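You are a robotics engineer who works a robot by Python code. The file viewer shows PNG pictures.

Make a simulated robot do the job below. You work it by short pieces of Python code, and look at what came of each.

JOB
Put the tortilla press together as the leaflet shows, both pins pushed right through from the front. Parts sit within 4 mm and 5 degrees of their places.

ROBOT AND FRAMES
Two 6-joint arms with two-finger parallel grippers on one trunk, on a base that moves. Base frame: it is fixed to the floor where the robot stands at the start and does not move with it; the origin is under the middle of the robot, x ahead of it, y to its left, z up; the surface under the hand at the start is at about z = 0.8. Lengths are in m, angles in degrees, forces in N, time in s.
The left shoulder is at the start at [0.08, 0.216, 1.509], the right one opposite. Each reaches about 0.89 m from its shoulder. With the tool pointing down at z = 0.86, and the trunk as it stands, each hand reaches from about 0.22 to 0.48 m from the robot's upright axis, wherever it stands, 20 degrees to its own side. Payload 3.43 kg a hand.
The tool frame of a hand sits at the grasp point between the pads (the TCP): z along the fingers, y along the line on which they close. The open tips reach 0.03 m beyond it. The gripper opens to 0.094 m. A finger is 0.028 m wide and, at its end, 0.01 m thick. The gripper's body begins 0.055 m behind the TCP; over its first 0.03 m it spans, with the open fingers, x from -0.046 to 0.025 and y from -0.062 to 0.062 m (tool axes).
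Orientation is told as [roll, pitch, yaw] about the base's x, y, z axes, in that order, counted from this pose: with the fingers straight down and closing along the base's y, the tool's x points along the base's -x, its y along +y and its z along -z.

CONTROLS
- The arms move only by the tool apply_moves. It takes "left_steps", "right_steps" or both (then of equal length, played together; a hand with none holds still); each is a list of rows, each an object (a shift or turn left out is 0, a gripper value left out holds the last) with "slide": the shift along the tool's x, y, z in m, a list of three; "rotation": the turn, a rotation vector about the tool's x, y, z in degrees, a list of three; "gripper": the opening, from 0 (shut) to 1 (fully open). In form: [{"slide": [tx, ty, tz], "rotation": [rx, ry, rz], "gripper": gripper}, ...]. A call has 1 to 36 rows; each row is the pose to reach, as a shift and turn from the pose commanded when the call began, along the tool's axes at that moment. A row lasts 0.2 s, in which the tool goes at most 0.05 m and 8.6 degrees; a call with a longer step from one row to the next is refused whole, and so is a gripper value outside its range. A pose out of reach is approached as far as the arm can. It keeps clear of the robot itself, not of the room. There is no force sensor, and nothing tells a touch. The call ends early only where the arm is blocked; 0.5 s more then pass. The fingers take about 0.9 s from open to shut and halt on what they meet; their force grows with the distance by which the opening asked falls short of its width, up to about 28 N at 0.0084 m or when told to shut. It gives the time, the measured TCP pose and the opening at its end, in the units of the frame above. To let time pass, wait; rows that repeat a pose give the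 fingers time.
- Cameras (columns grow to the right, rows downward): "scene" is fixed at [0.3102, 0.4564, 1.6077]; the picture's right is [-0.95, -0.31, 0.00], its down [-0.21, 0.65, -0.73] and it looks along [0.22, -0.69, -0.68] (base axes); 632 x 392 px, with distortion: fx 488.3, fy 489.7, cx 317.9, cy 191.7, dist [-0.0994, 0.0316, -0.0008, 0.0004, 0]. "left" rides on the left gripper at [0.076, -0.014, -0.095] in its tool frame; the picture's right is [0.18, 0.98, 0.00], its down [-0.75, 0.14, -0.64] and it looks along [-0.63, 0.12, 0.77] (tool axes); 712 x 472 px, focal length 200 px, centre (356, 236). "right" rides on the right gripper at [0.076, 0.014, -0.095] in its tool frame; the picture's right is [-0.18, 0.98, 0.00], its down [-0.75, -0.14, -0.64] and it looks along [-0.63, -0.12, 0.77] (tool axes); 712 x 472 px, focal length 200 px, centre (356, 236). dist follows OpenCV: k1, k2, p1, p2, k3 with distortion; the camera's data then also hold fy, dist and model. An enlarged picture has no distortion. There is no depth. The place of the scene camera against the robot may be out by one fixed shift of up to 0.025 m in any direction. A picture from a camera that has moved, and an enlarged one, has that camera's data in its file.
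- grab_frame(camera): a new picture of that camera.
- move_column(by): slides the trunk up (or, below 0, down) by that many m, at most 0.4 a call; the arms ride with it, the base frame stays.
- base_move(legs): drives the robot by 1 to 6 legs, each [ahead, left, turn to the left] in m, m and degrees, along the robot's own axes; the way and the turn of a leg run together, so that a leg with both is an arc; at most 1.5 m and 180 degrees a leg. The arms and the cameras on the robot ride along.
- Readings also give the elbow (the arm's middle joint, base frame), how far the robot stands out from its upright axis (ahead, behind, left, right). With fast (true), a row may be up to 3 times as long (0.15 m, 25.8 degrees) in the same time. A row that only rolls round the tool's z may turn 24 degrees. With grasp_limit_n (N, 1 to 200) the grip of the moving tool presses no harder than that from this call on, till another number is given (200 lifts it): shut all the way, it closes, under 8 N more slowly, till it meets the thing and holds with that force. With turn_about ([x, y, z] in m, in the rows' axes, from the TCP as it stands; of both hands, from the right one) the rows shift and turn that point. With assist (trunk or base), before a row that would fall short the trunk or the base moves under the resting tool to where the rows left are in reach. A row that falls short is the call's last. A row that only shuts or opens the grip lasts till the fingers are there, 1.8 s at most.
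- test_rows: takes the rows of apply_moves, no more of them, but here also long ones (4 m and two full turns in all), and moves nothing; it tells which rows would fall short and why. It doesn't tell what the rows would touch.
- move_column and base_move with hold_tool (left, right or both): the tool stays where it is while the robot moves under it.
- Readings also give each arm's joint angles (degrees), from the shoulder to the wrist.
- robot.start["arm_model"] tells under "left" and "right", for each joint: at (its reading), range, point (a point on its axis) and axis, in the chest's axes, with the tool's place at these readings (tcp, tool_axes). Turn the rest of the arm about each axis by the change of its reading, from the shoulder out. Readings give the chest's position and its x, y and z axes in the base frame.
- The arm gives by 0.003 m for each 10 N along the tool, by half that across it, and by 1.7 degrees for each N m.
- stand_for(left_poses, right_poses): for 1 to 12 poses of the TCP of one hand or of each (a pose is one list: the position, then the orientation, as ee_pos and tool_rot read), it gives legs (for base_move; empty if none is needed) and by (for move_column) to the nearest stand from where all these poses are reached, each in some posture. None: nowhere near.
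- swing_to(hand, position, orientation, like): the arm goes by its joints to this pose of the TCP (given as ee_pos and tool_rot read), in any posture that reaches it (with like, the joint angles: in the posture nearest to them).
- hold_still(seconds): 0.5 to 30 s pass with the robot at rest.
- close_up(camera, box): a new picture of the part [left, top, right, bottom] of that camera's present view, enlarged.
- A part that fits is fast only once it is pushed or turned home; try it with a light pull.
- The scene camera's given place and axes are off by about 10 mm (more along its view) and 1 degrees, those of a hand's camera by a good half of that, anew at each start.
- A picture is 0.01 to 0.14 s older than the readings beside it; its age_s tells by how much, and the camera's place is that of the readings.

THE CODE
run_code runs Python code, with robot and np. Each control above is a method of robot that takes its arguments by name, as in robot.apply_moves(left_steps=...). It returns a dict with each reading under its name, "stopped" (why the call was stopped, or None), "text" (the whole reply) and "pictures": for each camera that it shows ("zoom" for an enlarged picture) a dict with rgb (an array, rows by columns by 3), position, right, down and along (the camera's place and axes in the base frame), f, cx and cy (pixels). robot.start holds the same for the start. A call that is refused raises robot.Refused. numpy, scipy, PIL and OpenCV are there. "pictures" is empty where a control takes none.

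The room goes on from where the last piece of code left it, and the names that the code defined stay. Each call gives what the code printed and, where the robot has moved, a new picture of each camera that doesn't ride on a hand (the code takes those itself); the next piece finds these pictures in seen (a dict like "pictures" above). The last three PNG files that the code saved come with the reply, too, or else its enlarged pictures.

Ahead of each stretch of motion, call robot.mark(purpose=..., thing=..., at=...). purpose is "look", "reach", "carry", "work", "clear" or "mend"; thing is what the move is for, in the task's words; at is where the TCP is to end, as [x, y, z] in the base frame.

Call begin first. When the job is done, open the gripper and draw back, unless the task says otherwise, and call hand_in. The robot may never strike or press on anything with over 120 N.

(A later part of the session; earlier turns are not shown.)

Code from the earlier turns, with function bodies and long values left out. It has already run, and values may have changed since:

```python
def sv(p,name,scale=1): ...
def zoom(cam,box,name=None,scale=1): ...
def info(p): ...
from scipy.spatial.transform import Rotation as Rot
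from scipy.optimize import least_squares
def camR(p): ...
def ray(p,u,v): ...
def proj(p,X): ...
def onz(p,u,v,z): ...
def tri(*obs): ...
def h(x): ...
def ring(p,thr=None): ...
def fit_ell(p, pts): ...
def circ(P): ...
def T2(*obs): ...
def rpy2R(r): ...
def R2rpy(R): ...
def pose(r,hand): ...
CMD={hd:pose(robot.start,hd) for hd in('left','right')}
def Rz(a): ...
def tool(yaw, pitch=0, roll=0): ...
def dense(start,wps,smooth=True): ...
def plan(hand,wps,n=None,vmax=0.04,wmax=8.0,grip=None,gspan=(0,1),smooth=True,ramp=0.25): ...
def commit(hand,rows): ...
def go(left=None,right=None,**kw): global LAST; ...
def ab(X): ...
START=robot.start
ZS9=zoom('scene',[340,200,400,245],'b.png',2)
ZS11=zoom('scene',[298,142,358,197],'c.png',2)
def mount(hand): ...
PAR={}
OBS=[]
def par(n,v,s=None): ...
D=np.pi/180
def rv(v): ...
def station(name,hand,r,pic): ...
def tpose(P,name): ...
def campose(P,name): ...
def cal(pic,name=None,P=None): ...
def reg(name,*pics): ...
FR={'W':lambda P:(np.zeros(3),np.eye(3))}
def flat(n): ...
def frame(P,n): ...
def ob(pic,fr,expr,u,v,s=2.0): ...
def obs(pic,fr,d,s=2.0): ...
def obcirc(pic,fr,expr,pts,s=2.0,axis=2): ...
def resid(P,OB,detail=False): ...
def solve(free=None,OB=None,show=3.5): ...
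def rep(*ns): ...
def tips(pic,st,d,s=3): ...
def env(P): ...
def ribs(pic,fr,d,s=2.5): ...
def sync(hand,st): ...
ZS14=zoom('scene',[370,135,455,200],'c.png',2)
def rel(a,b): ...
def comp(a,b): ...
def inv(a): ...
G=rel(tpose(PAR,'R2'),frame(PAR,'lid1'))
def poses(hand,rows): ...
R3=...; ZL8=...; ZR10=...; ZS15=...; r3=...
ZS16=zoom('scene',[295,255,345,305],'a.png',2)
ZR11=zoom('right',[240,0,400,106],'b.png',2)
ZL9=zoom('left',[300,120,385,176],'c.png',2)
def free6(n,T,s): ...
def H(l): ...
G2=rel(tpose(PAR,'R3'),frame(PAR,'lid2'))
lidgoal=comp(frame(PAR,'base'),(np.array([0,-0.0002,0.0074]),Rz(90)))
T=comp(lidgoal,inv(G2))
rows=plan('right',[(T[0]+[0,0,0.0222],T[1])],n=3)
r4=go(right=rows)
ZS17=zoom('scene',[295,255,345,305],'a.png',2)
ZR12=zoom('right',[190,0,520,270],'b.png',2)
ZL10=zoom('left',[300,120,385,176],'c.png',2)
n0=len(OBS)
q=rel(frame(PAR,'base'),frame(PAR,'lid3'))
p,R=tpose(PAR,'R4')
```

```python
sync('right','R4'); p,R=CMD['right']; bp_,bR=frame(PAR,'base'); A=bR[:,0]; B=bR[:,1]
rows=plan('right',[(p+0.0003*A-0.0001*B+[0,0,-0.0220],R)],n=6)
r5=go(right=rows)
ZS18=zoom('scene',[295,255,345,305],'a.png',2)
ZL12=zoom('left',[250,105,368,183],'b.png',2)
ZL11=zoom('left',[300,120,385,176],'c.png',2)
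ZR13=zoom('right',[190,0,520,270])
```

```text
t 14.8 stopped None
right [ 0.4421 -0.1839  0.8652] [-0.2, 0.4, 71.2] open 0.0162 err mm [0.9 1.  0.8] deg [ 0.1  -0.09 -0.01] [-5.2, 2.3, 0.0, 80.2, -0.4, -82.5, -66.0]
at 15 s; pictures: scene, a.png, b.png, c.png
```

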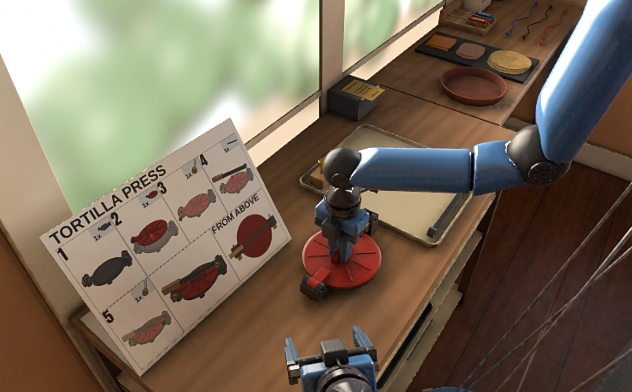

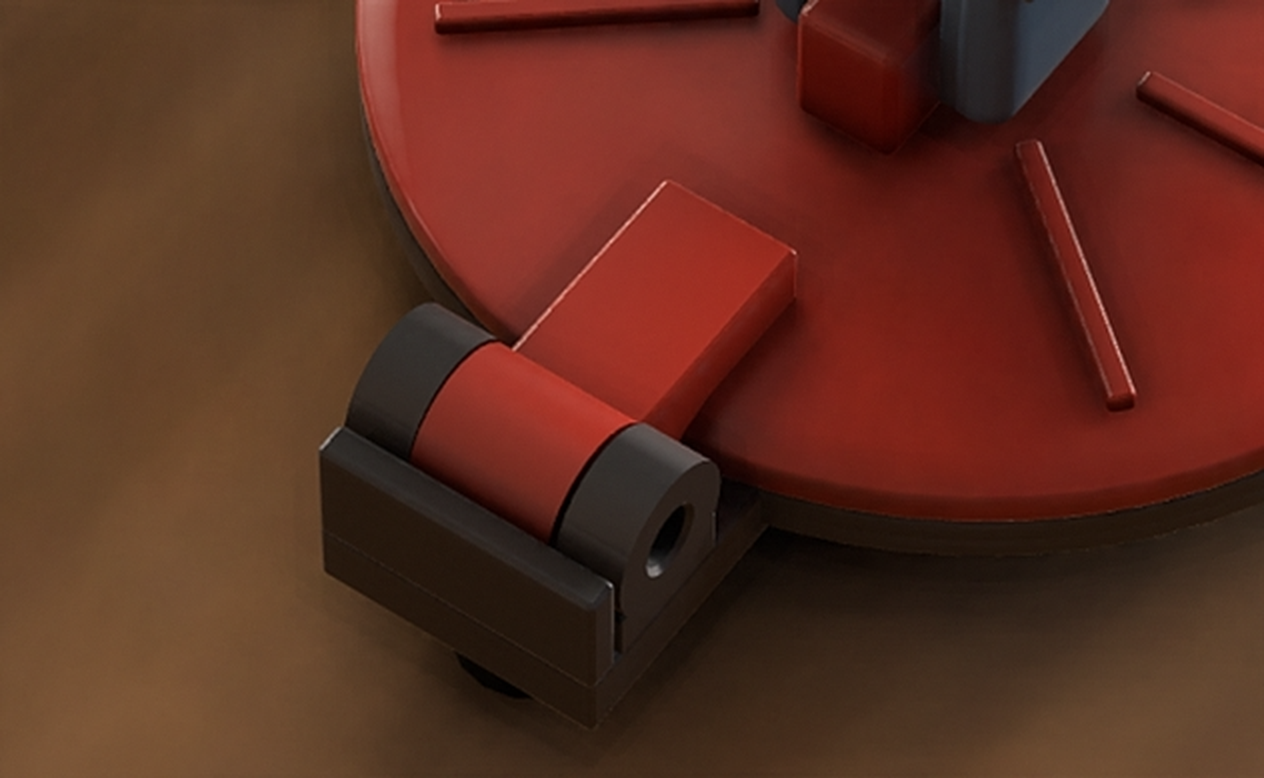

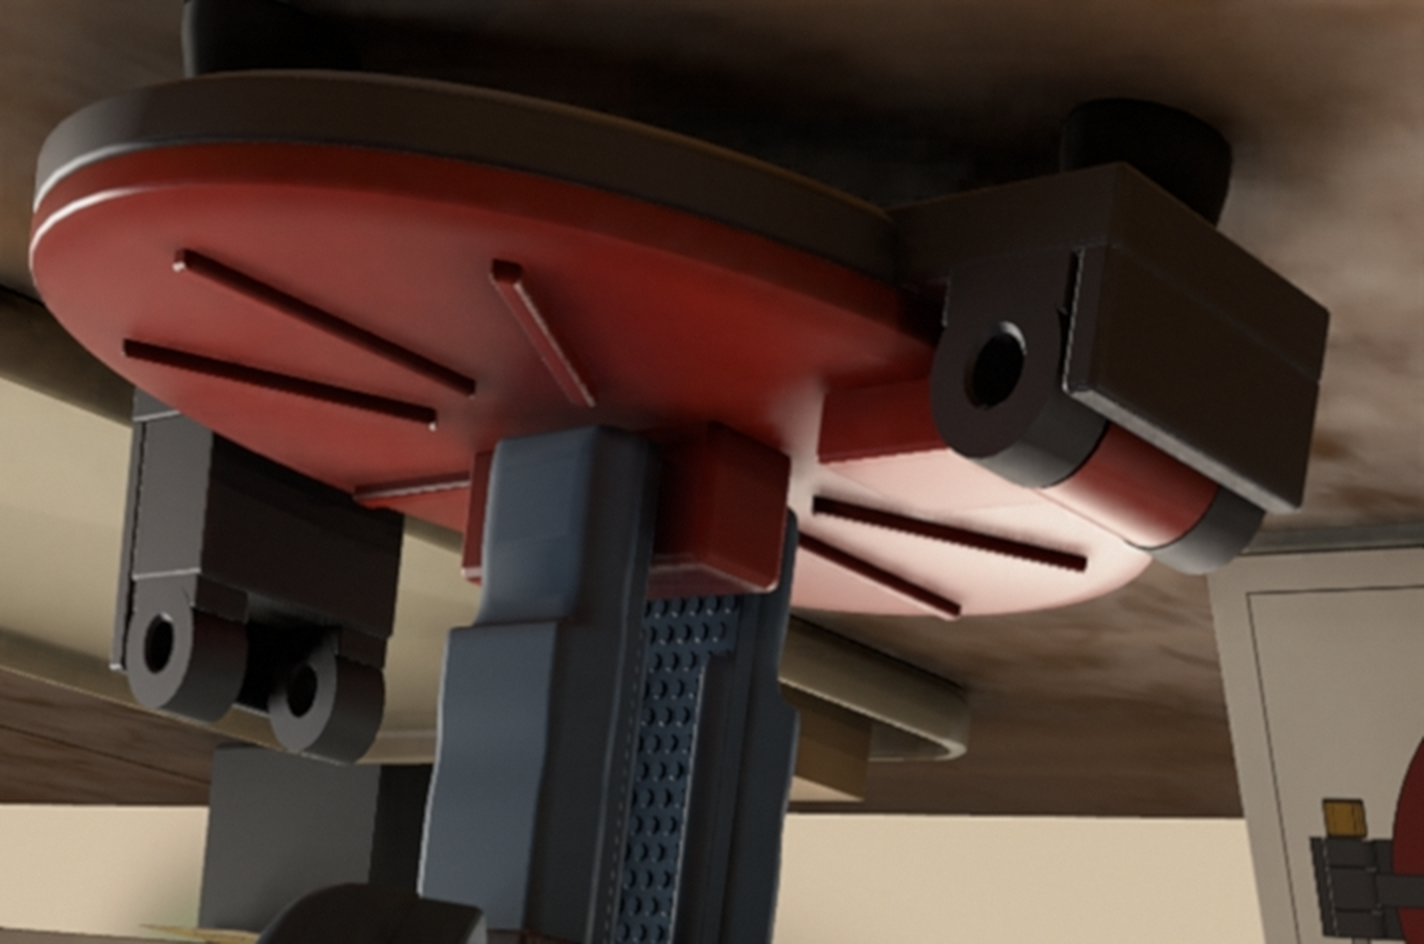

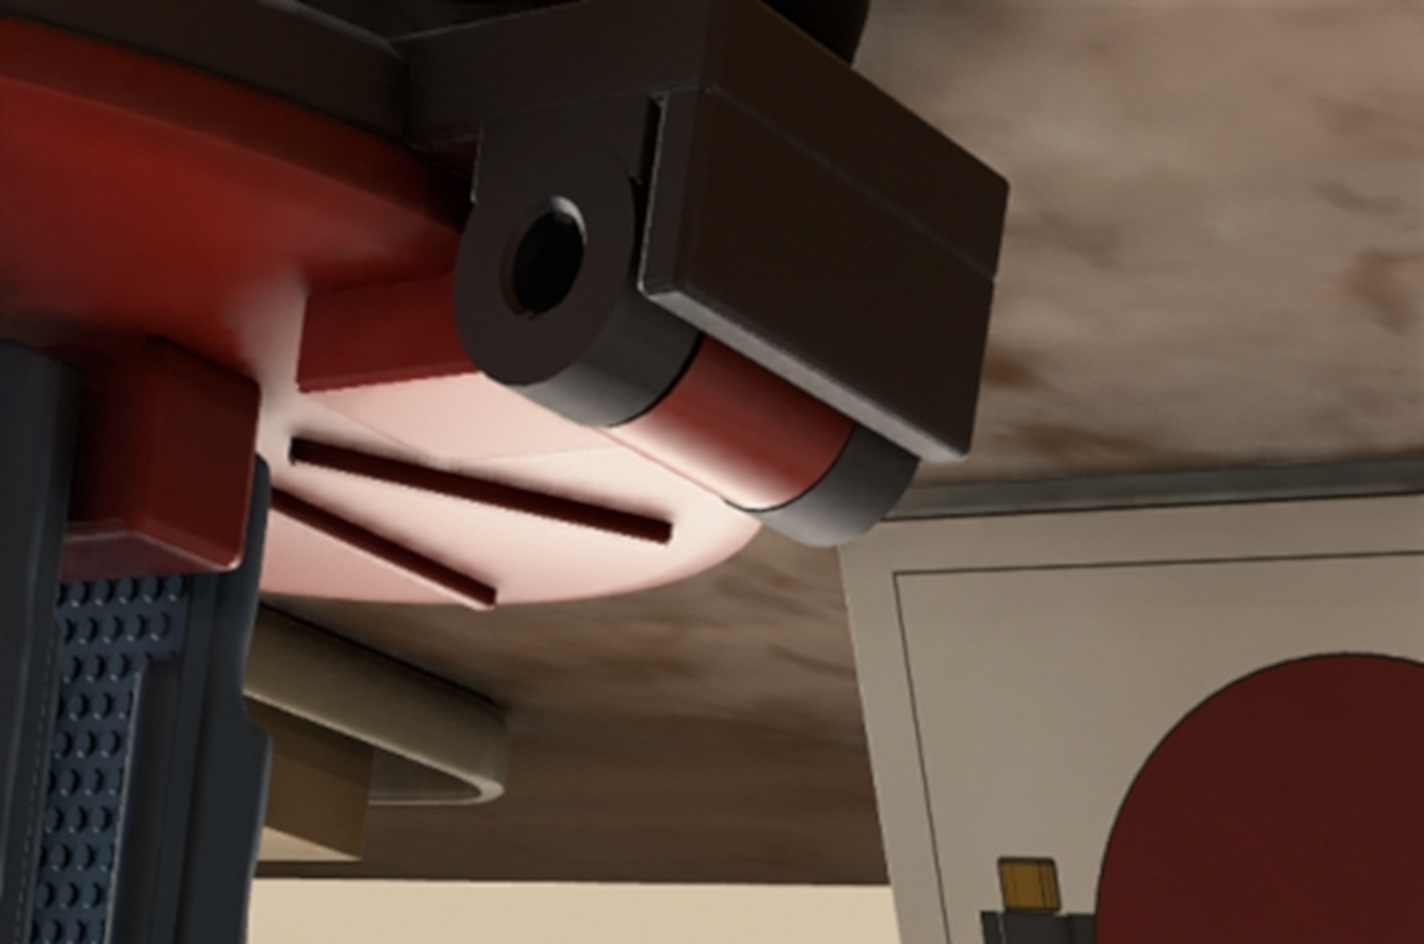

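```python
AM=START['arm_model']; CH=np.array([0.0003,0,1.5072])
def fk(hand,q,ch=CH):
    m=AM[hand]; R=np.eye(3); t=np.zeros(3); pts=[]
    for i in range(7):
        pts.append(ch+t+R@np.array(m['point'][i]))
        ax=np.array(m['axis'][i])
        if np.linalg.norm(ax)<.5: continue
        Ri=rv(ax/np.linalg.norm(ax)*(q[i]-m['at'][i])*D); pt=np.array(m['point'][i]); t=t+R@(pt-Ri@pt); R=R@Ri
    return ch+t+R@np.array(m['tcp']),R@np.array(m['tool_axes']).T,pts
def ik(hand,T,q0):
    idx=[0,1,3,4,5,6]
    def f(x):
        q=np.zeros(7); q[idx]=x; p,R,_=fk(hand,q); return np.r_[(p-T[0])*1e3,Rot.from_matrix(R@T[1].T).as_rotvec()*200]
    s=least_squares(f,np.array(q0,float)[idx],method='lm'); q=np.zeros(7); q[idx]=s.x; return q,np.abs(s.fun).max()
def jpath(hand,Ts,q0,pr=True):
    q=np.array(q0,float); out=[]
    for T_ in Ts:
        q,e=ik(hand,T_,q); out.append(q)
        if pr: print(T_[0].round(3),q.round(0),'!' if e>1 else '')
    return out
AL=45; dT=np.array([np.sin(AL*D),0,np.cos(AL*D)]); UT=np.array([.0138,0,.0298])+0.0008*dT; HL=0.0135; SL=0.052
def pickpose(top,yaw): R=tool(yaw,AL); return np.array(top)-[0,0,HL]-R@UT,R
def inspose(hole,gap,phi=0):  # gap: head underside to lug face
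    R=rv(A*phi*D)@tool(PAR['base'][3]/D,90-AL,180); return hole-A*gap-R@UT,R
H1=bp_+bR@np.array([-PAR['w'][0],PAR['hb'][0],PAR['hz'][0]]); H2=bp_+bR@np.array([-PAR['w2'][0],PAR['pb'][0],PAR['pz'][0]]); print(H1,H2)
q0=r5['right_joint angles']
for yaw in(-40,-25,-18.5,0): print('pick',yaw); jpath('right',[pickpose(PAR['pinA'],yaw),pickpose(PAR['pinA']+[0,0,.04],yaw)],[25,20,0,60,0,-20,0])
for Hh in(H1,H2):
  for phi in(-20,0,20):
    print('ins',phi); jpath('right',[inspose(Hh,.06,phi),inspose(Hh,0,phi)],[0,0,0,80,0,-40,150])
```

```text
[ 0.451  -0.0897  0.8358] [ 0.3905 -0.2802  0.8618]
pick -40
[ 0.546 -0.425  0.888] [ 18.   6.   0.  69. -27. -35.  38.] 
[ 0.546 -0.425  0.928] [ 18.   4.   0.  79. -23. -42.  33.] 
pick -25
[ 0.544 -0.428  0.888] [ 24.   5.   0.  70.  -1. -30.   1.] 
[ 0.544 -0.428  0.928] [ 24.   3.   0.  81.  -1. -38.   1.] 
pick -18.5
[ 0.544 -0.429  0.888] [ 27.   5.   0.  70.  12. -31. -16.] 
[ 0.544 -0.429  0.928] [ 27.   3.   0.  80.  10. -39. -14.] 
pick 0
[ 0.543 -0.433  0.888] [ 34.   8.   0.  66.  37. -41. -56.] 
[ 0.543 -0.433  0.928] [ 34.   6.   0.  77.  32. -48. -49.] 
ins -20
[ 0.365 -0.057  0.846] [-57.  -2.   0.  68. -50. -78. 264.] 
[ 0.422 -0.076  0.846] [-47.   1.   0.  65. -52. -70. 258.] 
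ins 0
[ 0.364 -0.061  0.847] [-54. -11.   0.  79. -49. -63. 274.] 
[ 0.421 -0.08   0.847] [-42.  -7.   0.  76. -49. -54. 265.] 
ins 20
[ 0.363 -0.064  0.846] [-49. -17.   0.  82. -55. -43. 291.] 
[ 0.42  -0.083  0.846] [-35. -13.   0.  79. -50. -34. 277.] 
ins -20
[ 0.305 -0.247  0.872] [-31. -31.   0.  96. -55. -58. 249.] 
[ 0.362 -0.266  0.872] [-15. -24.   0.  92. -53. -48. 235.] 
ins 0
[ 0.304 -0.251  0.873] [ -7. -36.   0. 100. -41. -28. 236.] 
[ 0.361 -0.27   0.873] [  3. -28.   0.  96. -24. -26. 213.] 
ins 20
[ 0.302 -0.255  0.872] [ 30. -36.   0.  98.  54. -28. 136.] 
[ 0.359 -0.274  0.872] [ 25. -28.   0.  94.  44. -28. 150.]
at 15 s; pictures: none, as the robot has not moved
```

```python
station('R5','right',r5,ZR13); reg('R5',ZR13); reg('L3',ZL11,ZL12); reg('S',ZS18)
p,R=CMD['right']
robot.mark(purpose='clear',thing='lid of the tortilla press',at=(p+[0,0,0.04]).round(4).tolist())
go(right=[{'slide':[0,0,0],'rotation':[0,0,0],'gripper':0.36}])
TP=pickpose(PAR['pinA'],-25); pre=(TP[0]-0.028*TP[1][:,2],TP[1])
wps=[(p+[0,0,0.035],R),(p+[0.012,-0.05,0.075],tool(45,8)),(pre[0]+[-0.025,0.05,0.035],tool(-12,36)),pre]
rows=plan('right',wps,vmax=0.035,wmax=8,grip=0.40); print(len(rows))
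t=robot.test_rows(right_steps=rows)['text']; print(t)
if t.startswith('every'):
    robot.mark(purpose='reach',thing='first pin',at=TP[0].round(4).tolist())
    r6=go(right=rows)
    R6=robot.grab_frame(camera='right')['pictures']['right']; sv(R6,'a.png',2)
    ZS19=zoom('scene',[298,135,368,195],'b.png',2)
    ZL13=zoom('left',[240,105,368,200],'c.png',2)
```

```text
t 16.2 stopped None
right [ 0.4427 -0.1843  0.8643] [-0.2, 0.3, 71.7] open 0.034 err mm [ 1.5  0.6 -0.1] deg [ 0.19 -0.12  0.49] [-5.1, 2.6, 0.0, 79.7, -0.3, -82.3, -66.6]
20
every row is in reach
t 20.8 stopped None
right [ 0.5271 -0.4186  0.9074] [0.4, -45.0, -24.9] open 0.0372 err mm [ 0.7  0.8 -0.8] deg [ 0.26 -0.12  0.38] [24.4, 0.6, 0.0, 78.9, -0.1, -34.6, 0.5]
at 21 s; pictures: scene, a.png, b.png, c.png
```

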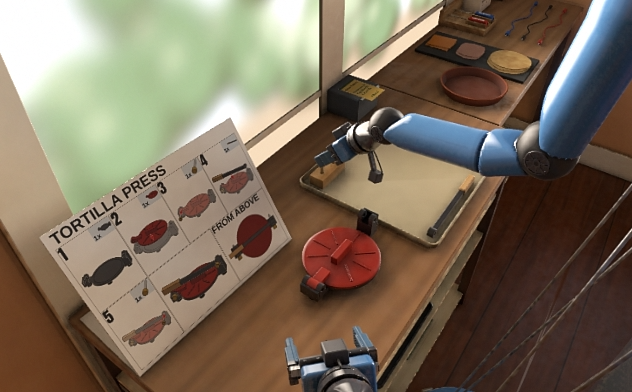

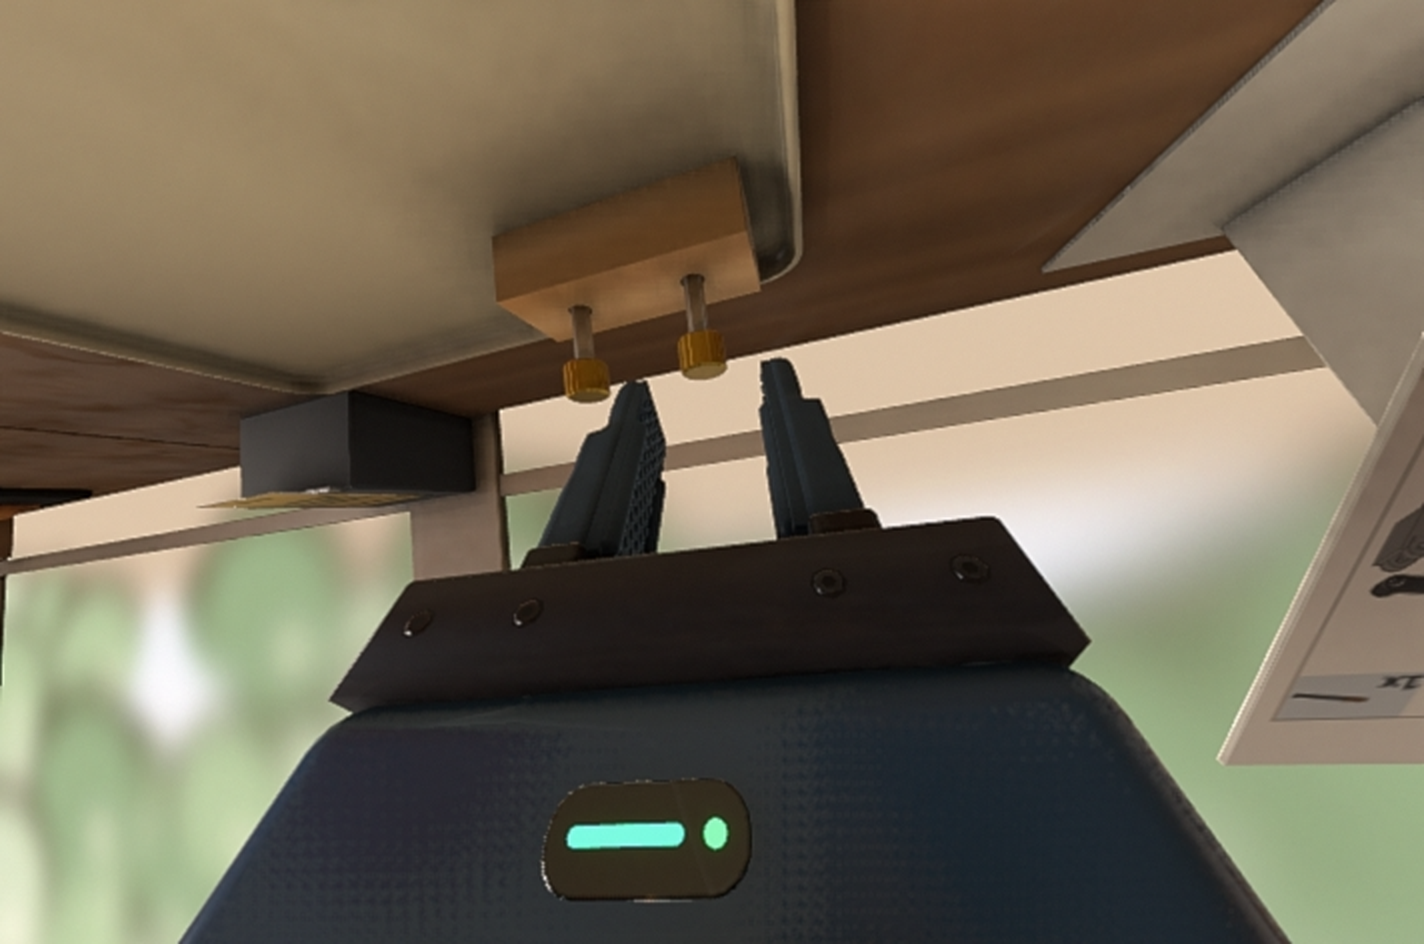

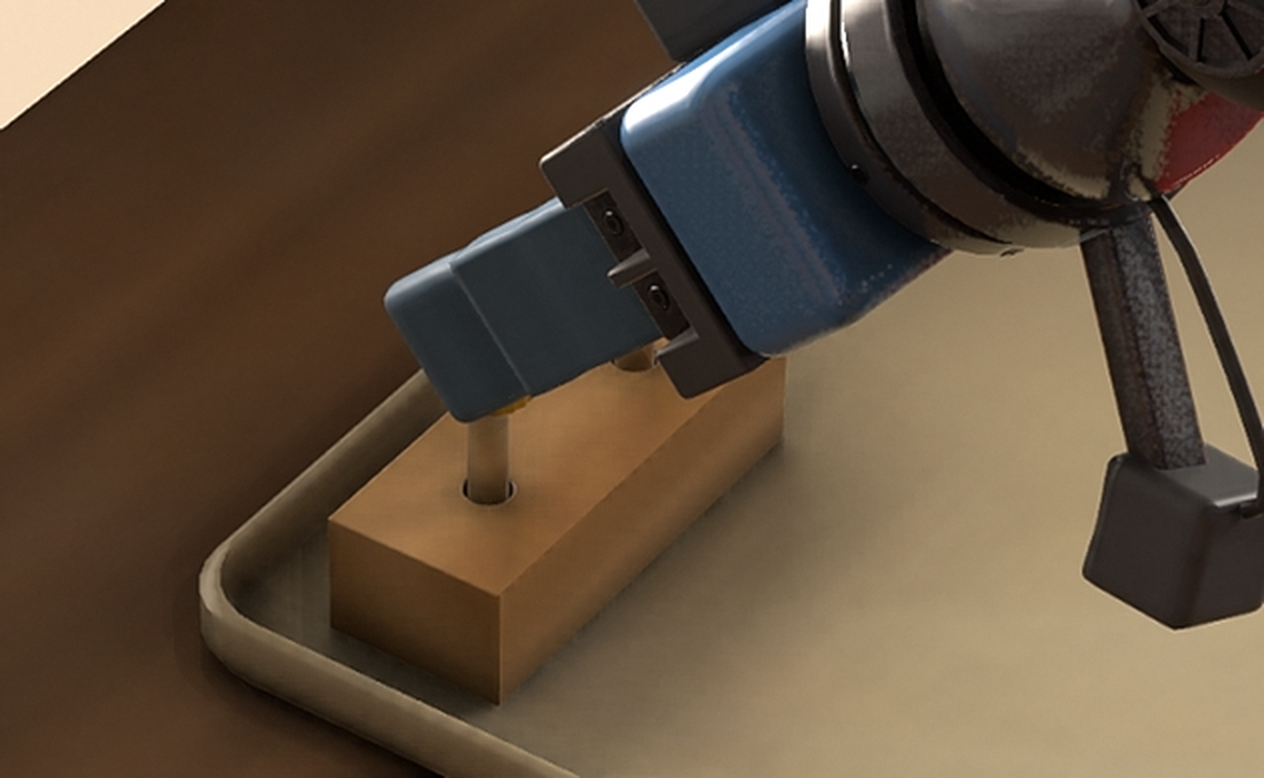

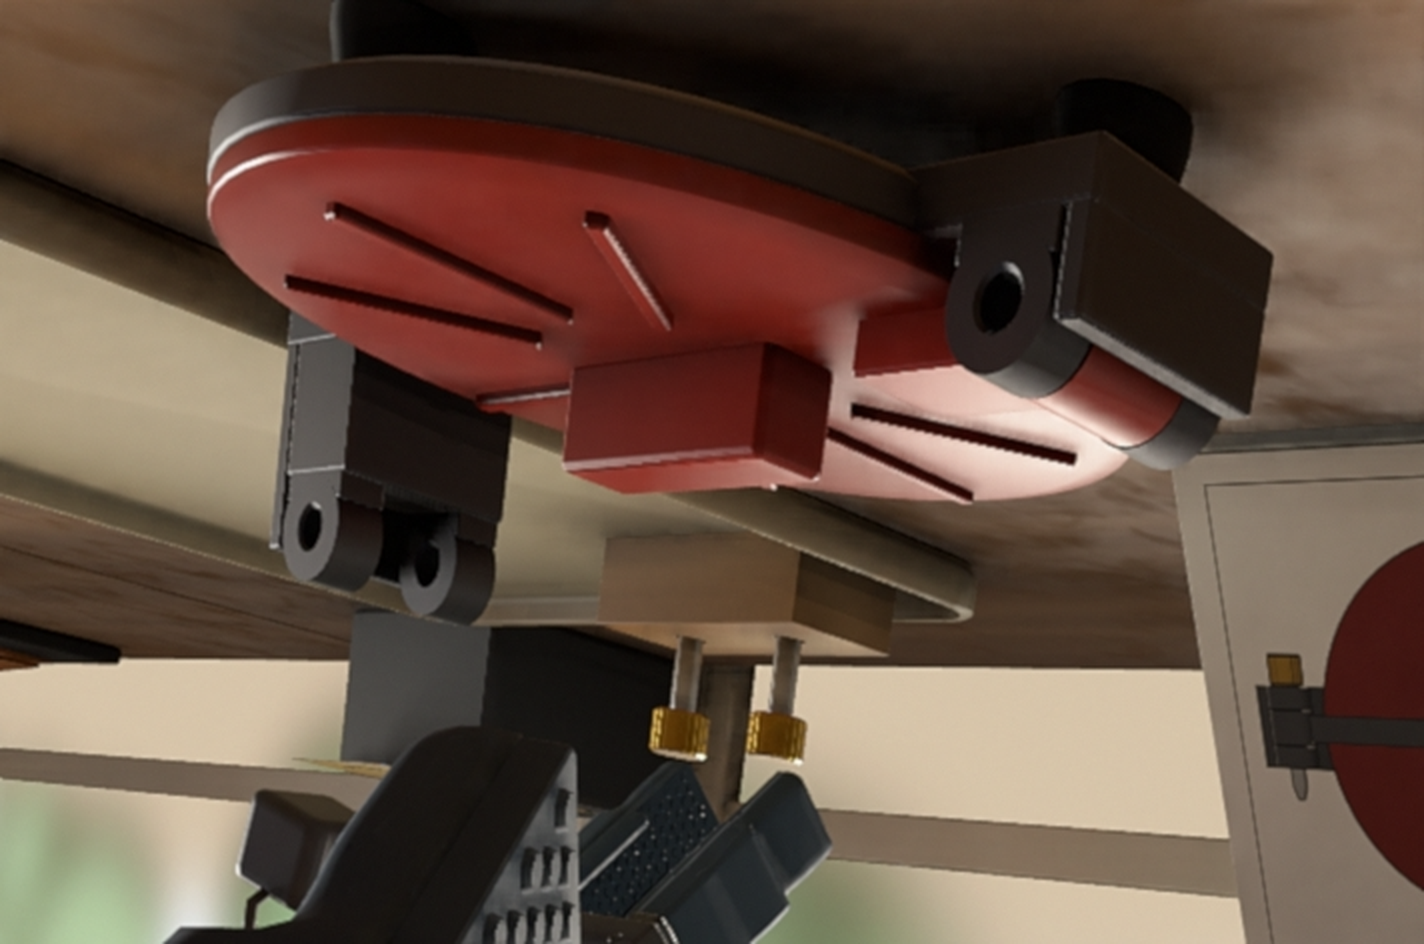

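```python
ZR14=zoom('right',[235,70,455,216],'a.png',2)
ZR15=zoom('right',[280,125,400,204],'b.png',2)
ZL14=zoom('left',[285,155,345,195],'c.png',2)
```

```text
at 21 s; pictures: a.png, b.png, c.png
```

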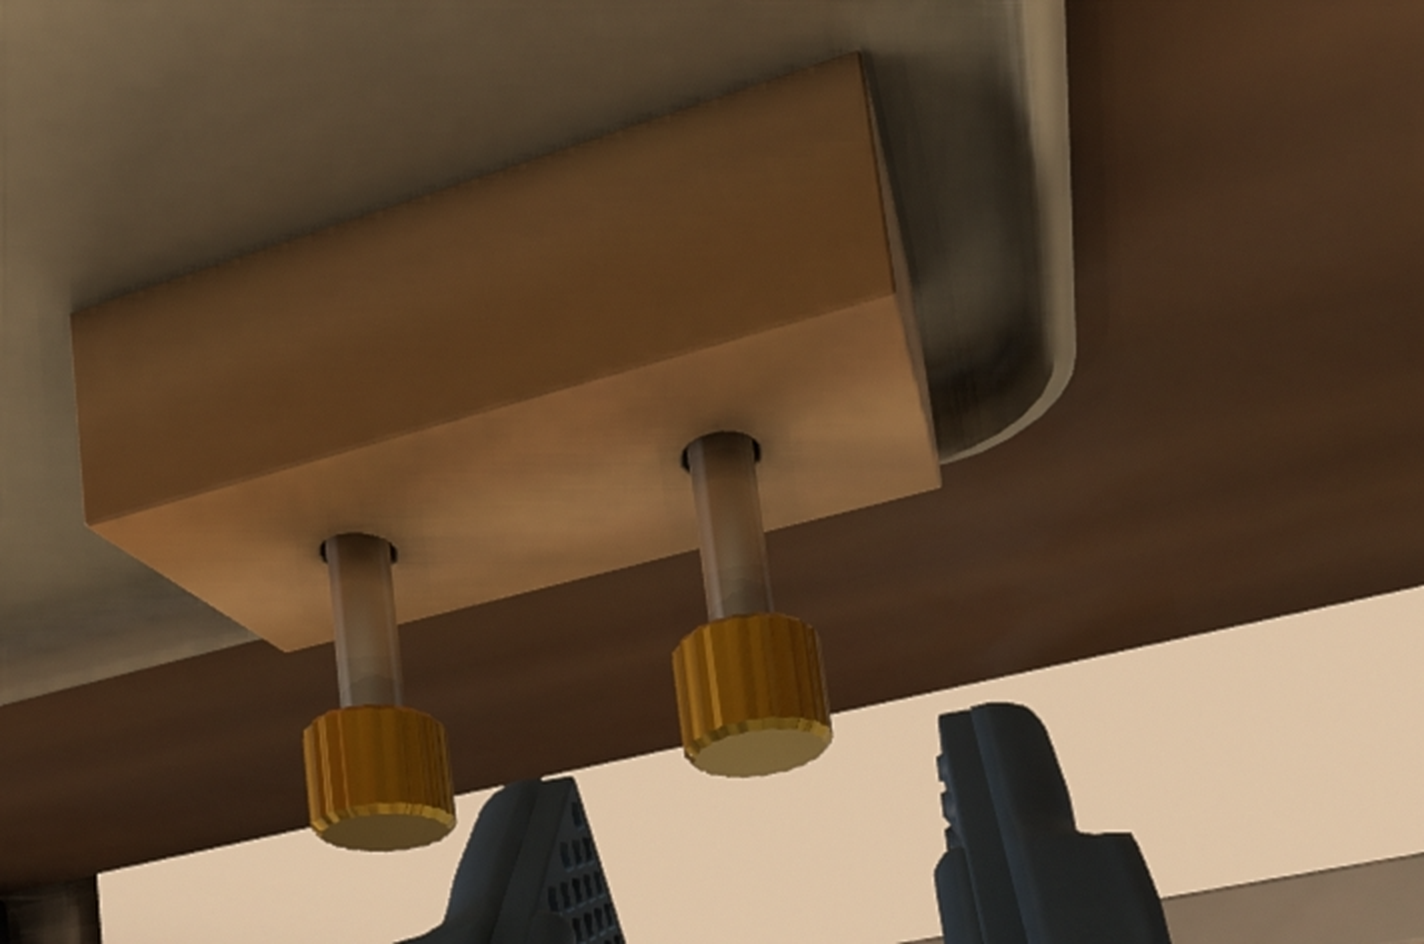

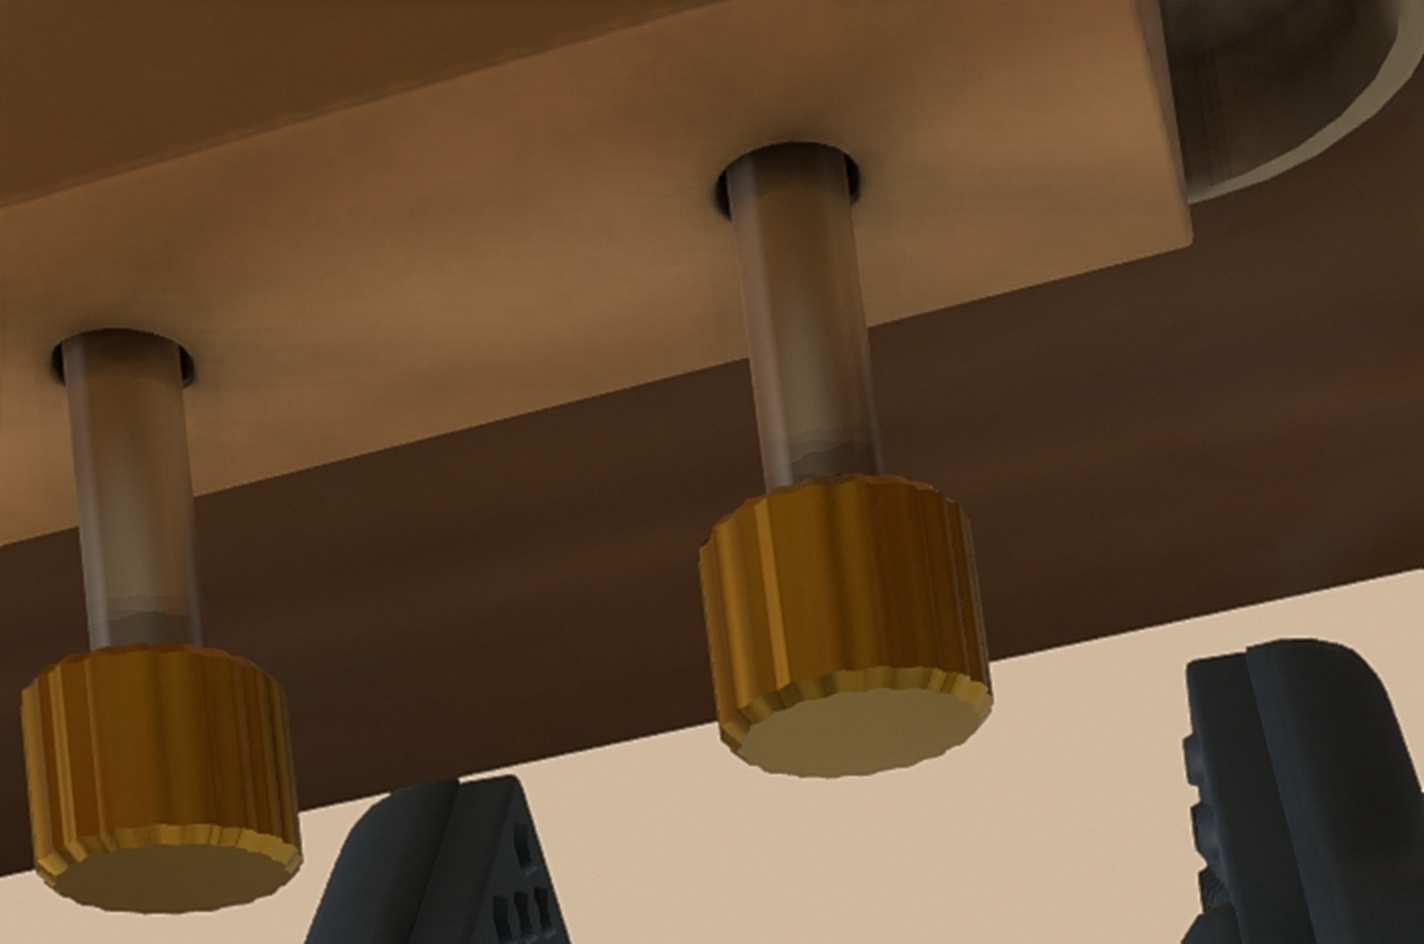

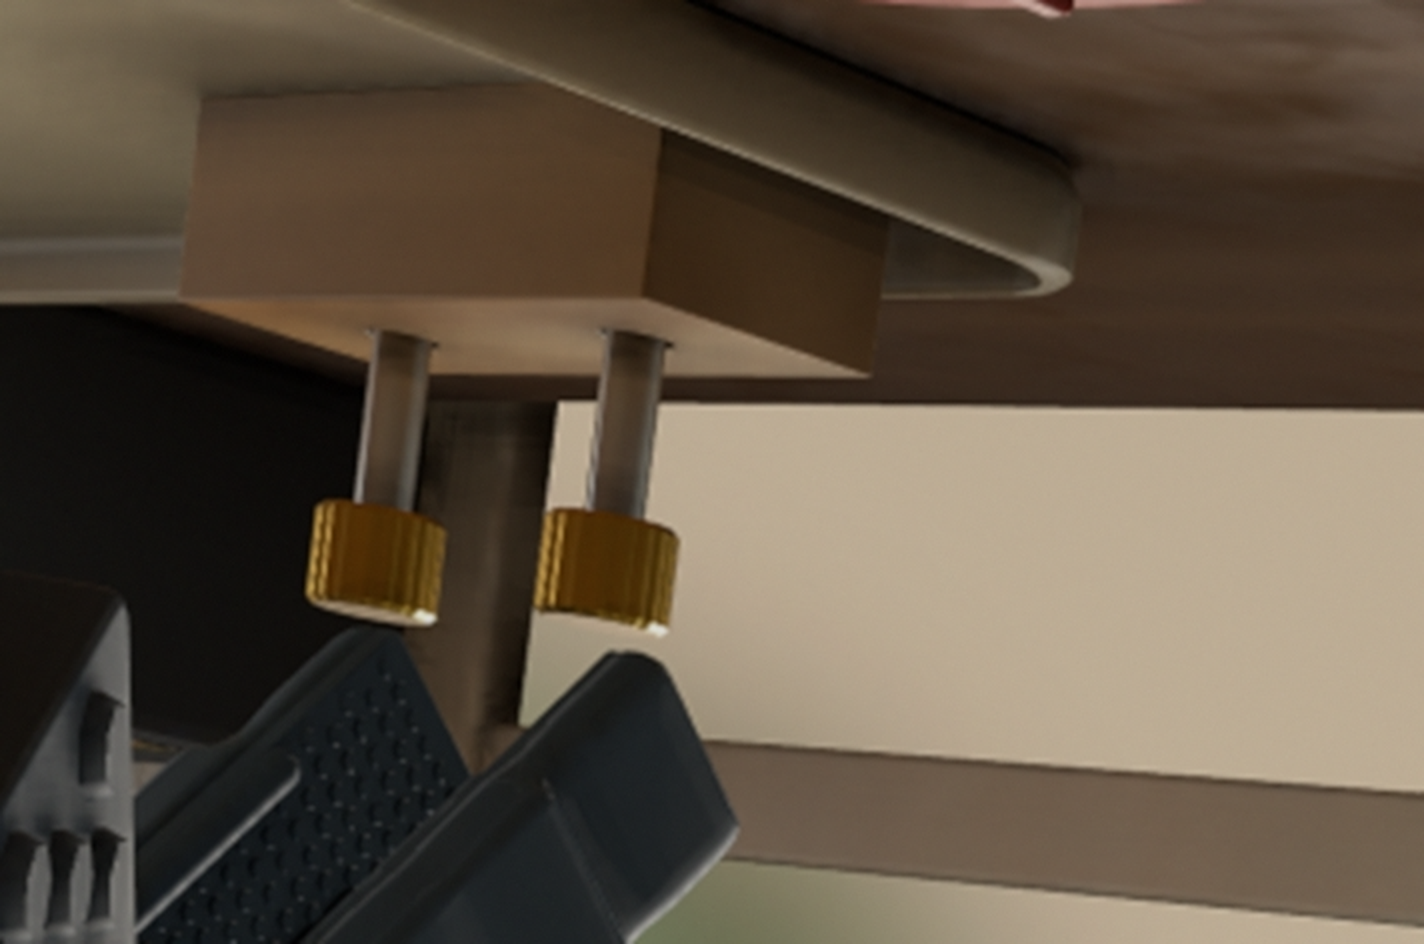

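```python
station('R6','right',r6,R6); reg('R6',R6,ZR14,ZR15); reg('L3',ZL13,ZL14); reg('S',ZS19)
obs(ZR14,'blk',{'-ka,-kb,kh':(70,316),'-ka,kb,kh':(861,51),'-ka,-kb,0':(86,526),'-ka,kb,0':(895,293),'ka,kb,0':(942,487),'ka,-kb,0':(287,653),'0,kp,0':(721,455),'0,-kp,0':(359,553)})
obs(ZR15,'W',{'pinA':(857,732),'pinB':(170,878)},3)
obs(ZL14,'blk',{'-ka,-kb,kh':(200,98),'-ka,-kb,0':(180,298),'-ka,kb,0':(642,297),'ka,kb,0':(871,377)},3)
obs(ZL14,'W',{'pinA':(600,622),'pinB':(372,613)},3)
tips(ZR14,'R6',{'+-':(574,777),'++':(938,713)},4); tips(ZL14,'R6',{'+-':(397,630)},5)
par('hl',.0135,.003); par('hr',.009,.002)
obcirc(ZR15,'W','pinA[0],pinA[1],pinA[2]-hl,hr',H([(715,528),(770,492),(850,474),(920,484),(962,505)]),4)
obcirc(ZS11,'W','pinA[0],pinA[1],pinA[2]-hl,hr',H([(500,335),(520,350),(548,356),(580,349),(596,336)]),2)
obcirc(ZL14,'W','pinA[0],pinA[1],pinA[2]-hl,hr',H([(560,510),(610,513),(660,524)]),3)
def obline(pic,fr,expr,pts,s=2.0): OBS.append(dict(k='ln',pic=pic,fr=fr,e=compile(expr,'e','eval'),x=expr,uv=np.array(pts),s=s/2))
for pts in([(701,570),(716,700)],[(973,540),(989,680)]): obline(ZR15,'W','pinA[0],pinA[1],pinA[2],pinA[0],pinA[1],pinA[2]-.01,hr',H(pts),3)
solve(show=2.2); rep('base','m_right','m_left','st_R6','pinA','pinB','hl','hr','fx','fz','fy')
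p,R=tpose(PAR,'R6'); print('cmd-est',(CMD['right'][0]-p)*1e3, Rot.from_matrix(CMD['right'][1]@R.T).as_rotvec(degrees=True))
print('underside in tool',R.T@(PAR['pinA']-[0,0,PAR['hl'][0]]-p)*1e3,UT*1e3)
```

```text
rms px(2x) 1.4044858506590043
  big L1 base 0,0,0,rring [-1.5  1.8 -0.   0.   0.  -0.9]
  big L3 lid2 ex,ew,ez,re_ [ 0.7  4.7 -0.2 -0.1  2.   3. ]
  big L3 base -w,bl,zq [-6.3 -1.3]
base [ 439.3 -191.1  824.4 -322.8] +- [0.2 0.3 0.4 0.9]
m_right [-4.3  0.5 -1.1  4.2  7.9 -6.2] +- [0.2 0.1 0.4 0.9 1.3 1. ]
m_left [ 0.9 -2.2 -0.9 -6.7  4.7 -1. ] +- [0.2 0.1 0.4 0.9 1.  1.1]
st_R6 [-0.2  0.1 -0.5  0.8  0.4 -0.8] +- [0.4 0.3 0.3 1.4 1.6 1.6]
pinA [ 554.7 -432.6  870.4] +- [0.3 0.3 0.4]
pinB [ 539.  -480.   870.4] +- [0.4 0.4 0.4]
hl [13.] +- [0.2]
hr [8.9] +- [0.1]
fx [13.8] +- [0.1]
fz [29.3] +- [0.4]
fy [0.8] +- [0.1]
cmd-est [-1.5138 -0.3081  1.3003] [-0.2902  0.0966 -0.3022]
underside in tool [13.8181 -1.3934 56.2475] [14.3657  0.     30.3657]
at 21 s; pictures: none, as the robot has not moved
```

```python
HL=0.0132; UT=np.array([.0138,0,.0295])+0.0005*dT
sync('right','R6'); TP=pickpose(PAR['pinA'],-25)
rows=plan('right',[TP],n=5,grip=0.30)
r7=go(right=rows)
ZR16=zoom('right',[235,70,455,216],'a.png',2)
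ZS20=zoom('scene',[298,135,368,195],'b.png',2)
ZL15=zoom('left',[285,155,345,195],'c.png',2)
```

```text
t 22.7 stopped None
right [ 0.5446 -0.4292  0.8882] [-0.4, -45.0, -24.8] open 0.0334 err mm [ 0.  -1.3 -0.1] deg [-0.26  0.12 -0.08] [24.2, 4.9, 0.0, 70.2, -1.7, -30.1, 1.9]
at 23 s; pictures: scene, a.png, b.png, c.png
```

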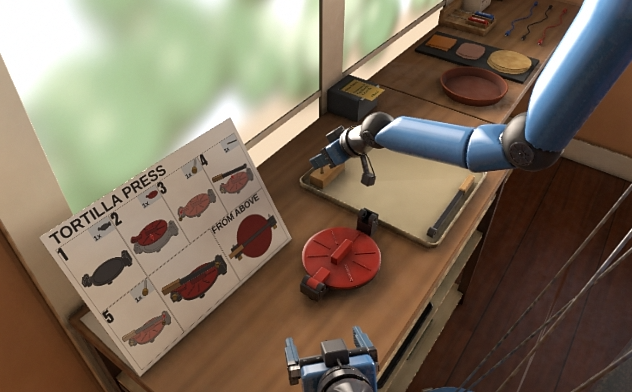

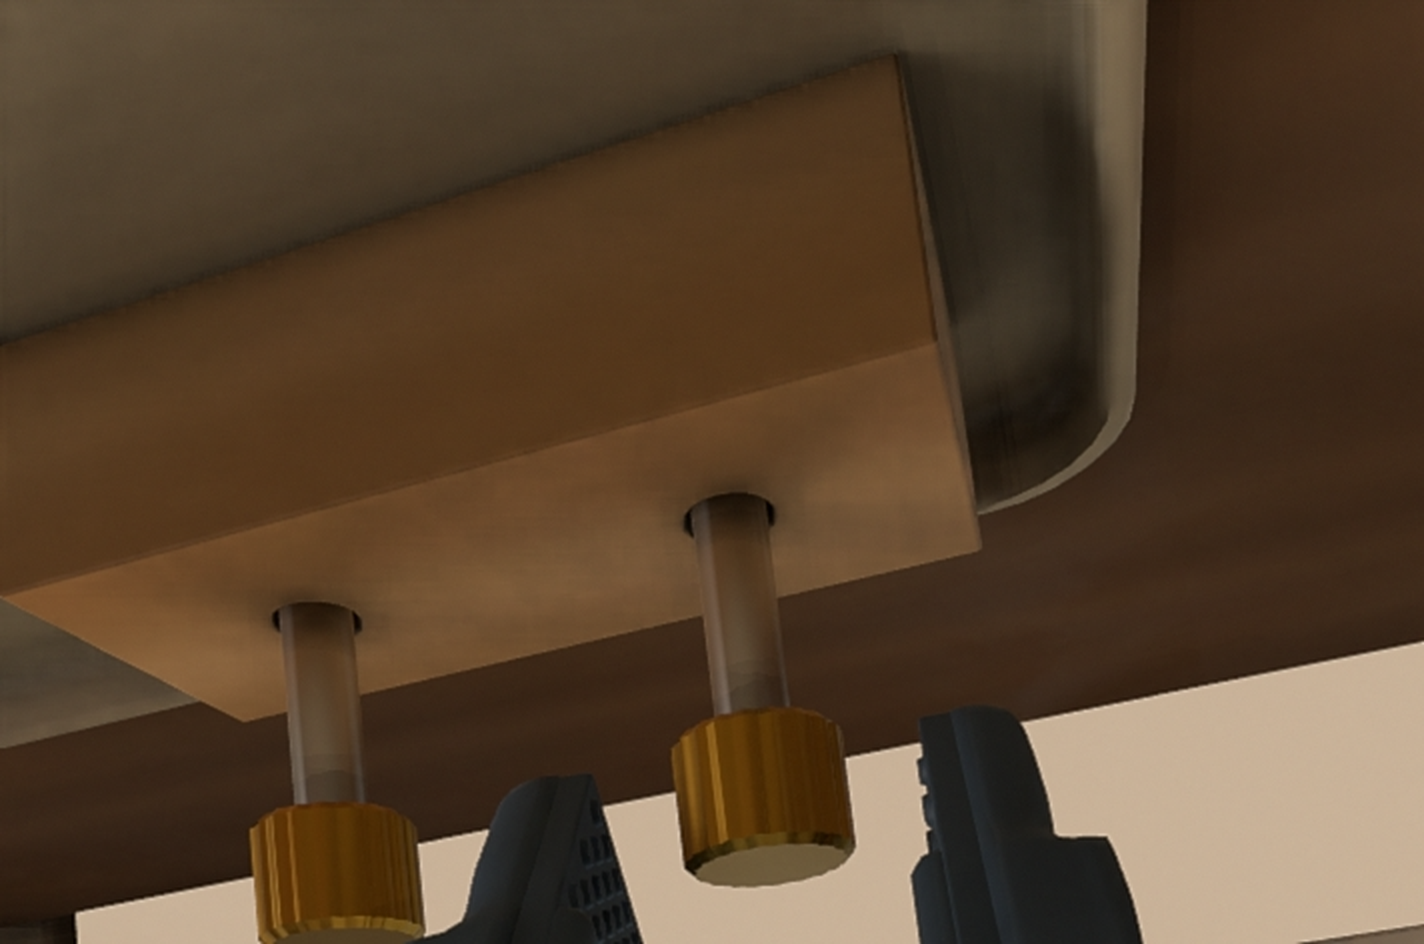

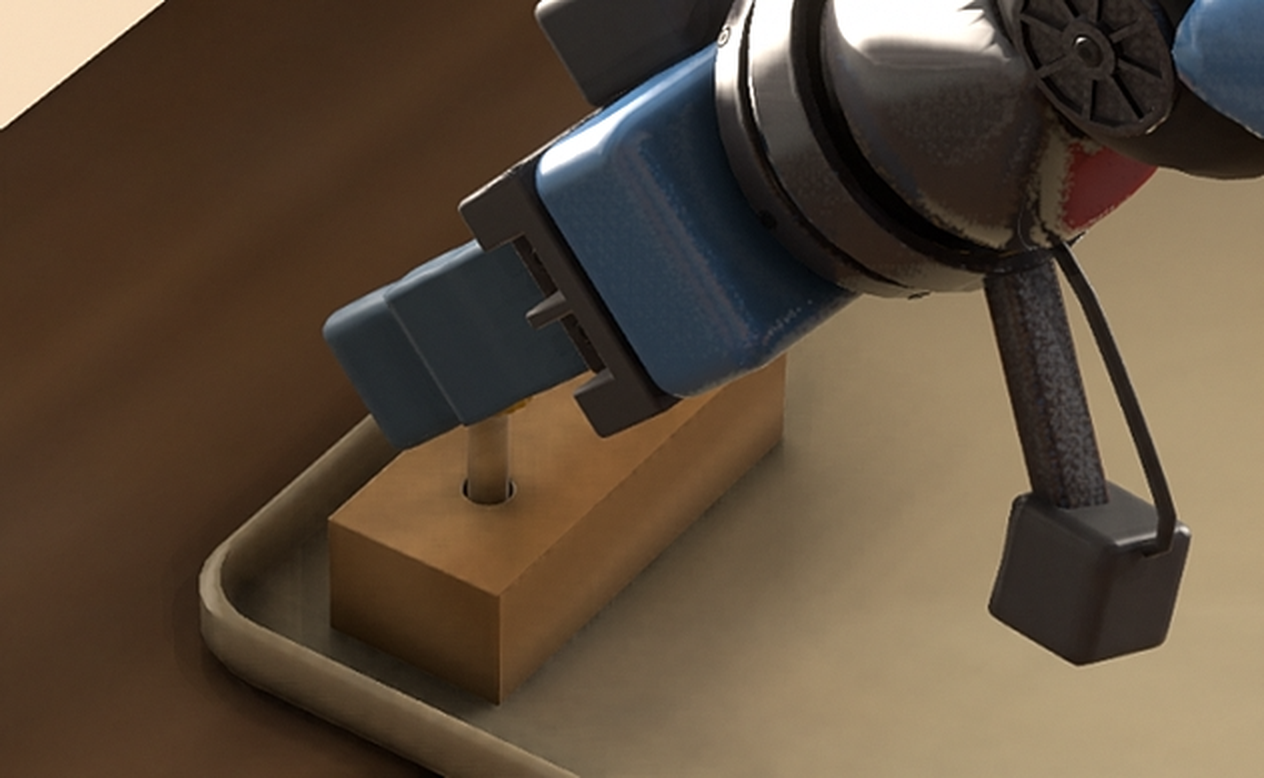

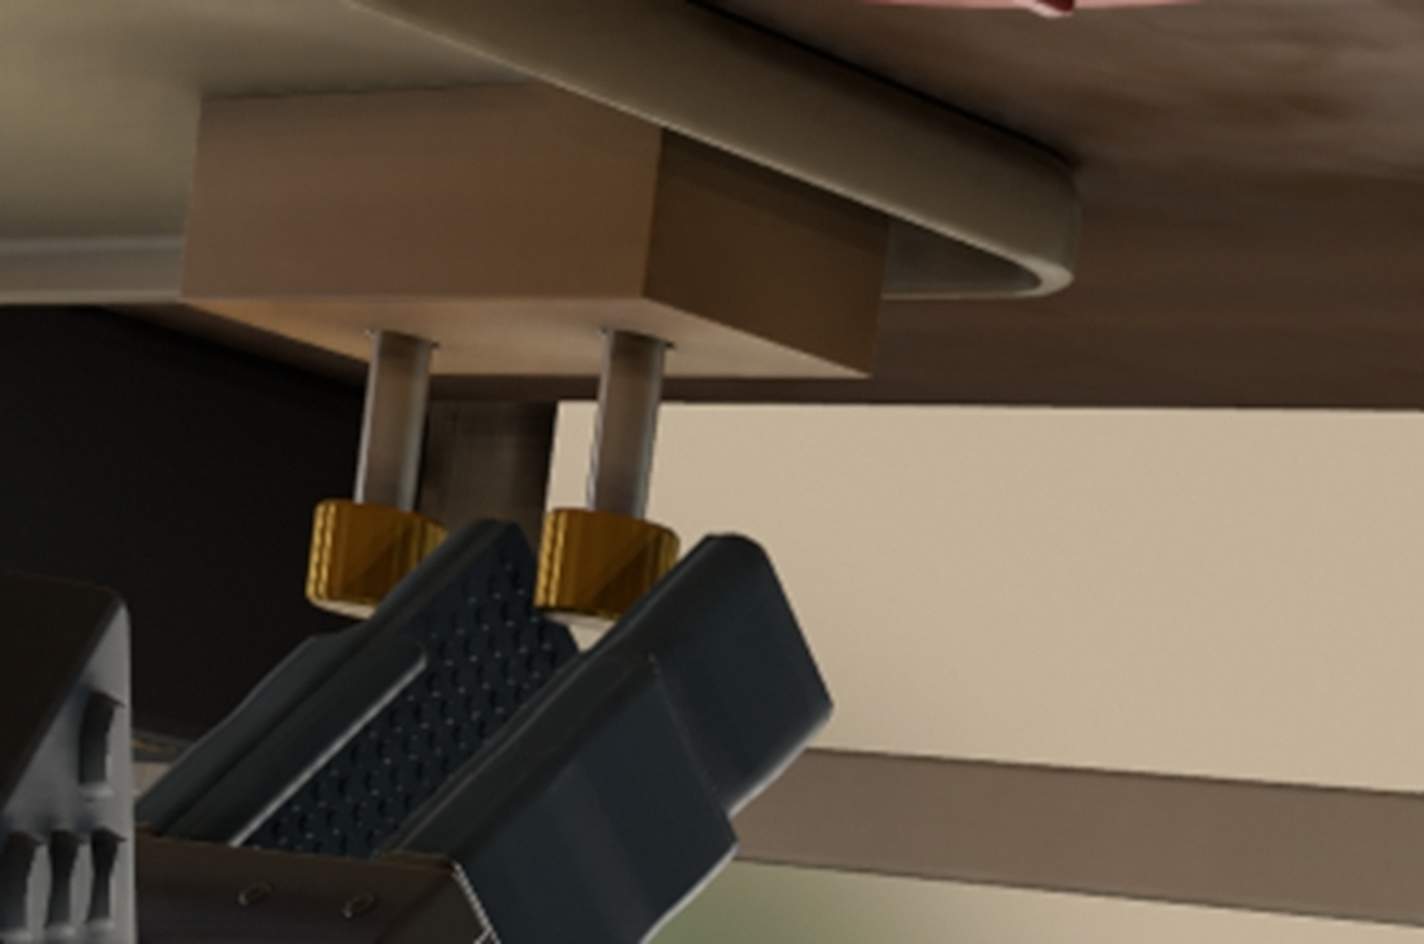

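```python
station('R7','right',r7,ZR16); reg('R7',ZR16); reg('L3',ZL15); reg('S',ZS20); n0=len(OBS)
obs(ZR16,'blk',{'-ka,kb,kh':(899,52),'-ka,kb,0':(937,341),'ka,kb,0':(982,548),'ka,-kb,0':(244,722),'0,kp,0':(729,519),'0,-kp,0':(317,623)})
obs(ZR16,'W',{'pinA':(770,865)},3)
tips(ZL15,'R7',{'+-':(519,522)},5); obs(ZL15,'R7',{'sx,y2,sz':(357,906),'sx,y1,sz':(254,894)},3)
solve(['st_R7'],OBS[n0:],show=2)
p,R=tpose(PAR,'R7'); print('cmd-est',(CMD['right'][0]-p)*1e3, Rot.from_matrix(CMD['right'][1]@R.T).as_rotvec(degrees=True))
U7=R.T@(PAR['pinA']-[0,0,HL]-p); print('underside in tool',U7*1e3,UT*1e3)
if np.abs(U7-UT).max()<0.001:
    r8=go(right=[{'slide':[0,0,0],'rotation':[0,0,0],'gripper':0.0}])
    ZR17=zoom('right',[235,70,455,216],'a.png',2)
    ZL16=zoom('left',[285,155,345,195],'c.png',2)
```

```text
rms px(2x) 1.578334385802205
cmd-est [0.0842 0.3165 0.1441] [ 0.2505 -0.1197  0.1482]
underside in tool [14.0893  0.5    29.712 ] [14.1536  0.     29.8536]
t 23.3 stopped None
right [ 0.5448 -0.4293  0.8887] [-0.4, -45.0, -24.8] open 0.0165 err mm [ 0.2 -1.4  0.4] deg [-0.26  0.12 -0.08] [24.2, 4.9, 0.0, 70.4, -1.7, -30.3, 1.9]
at 23 s; pictures: scene, a.png, c.png
```

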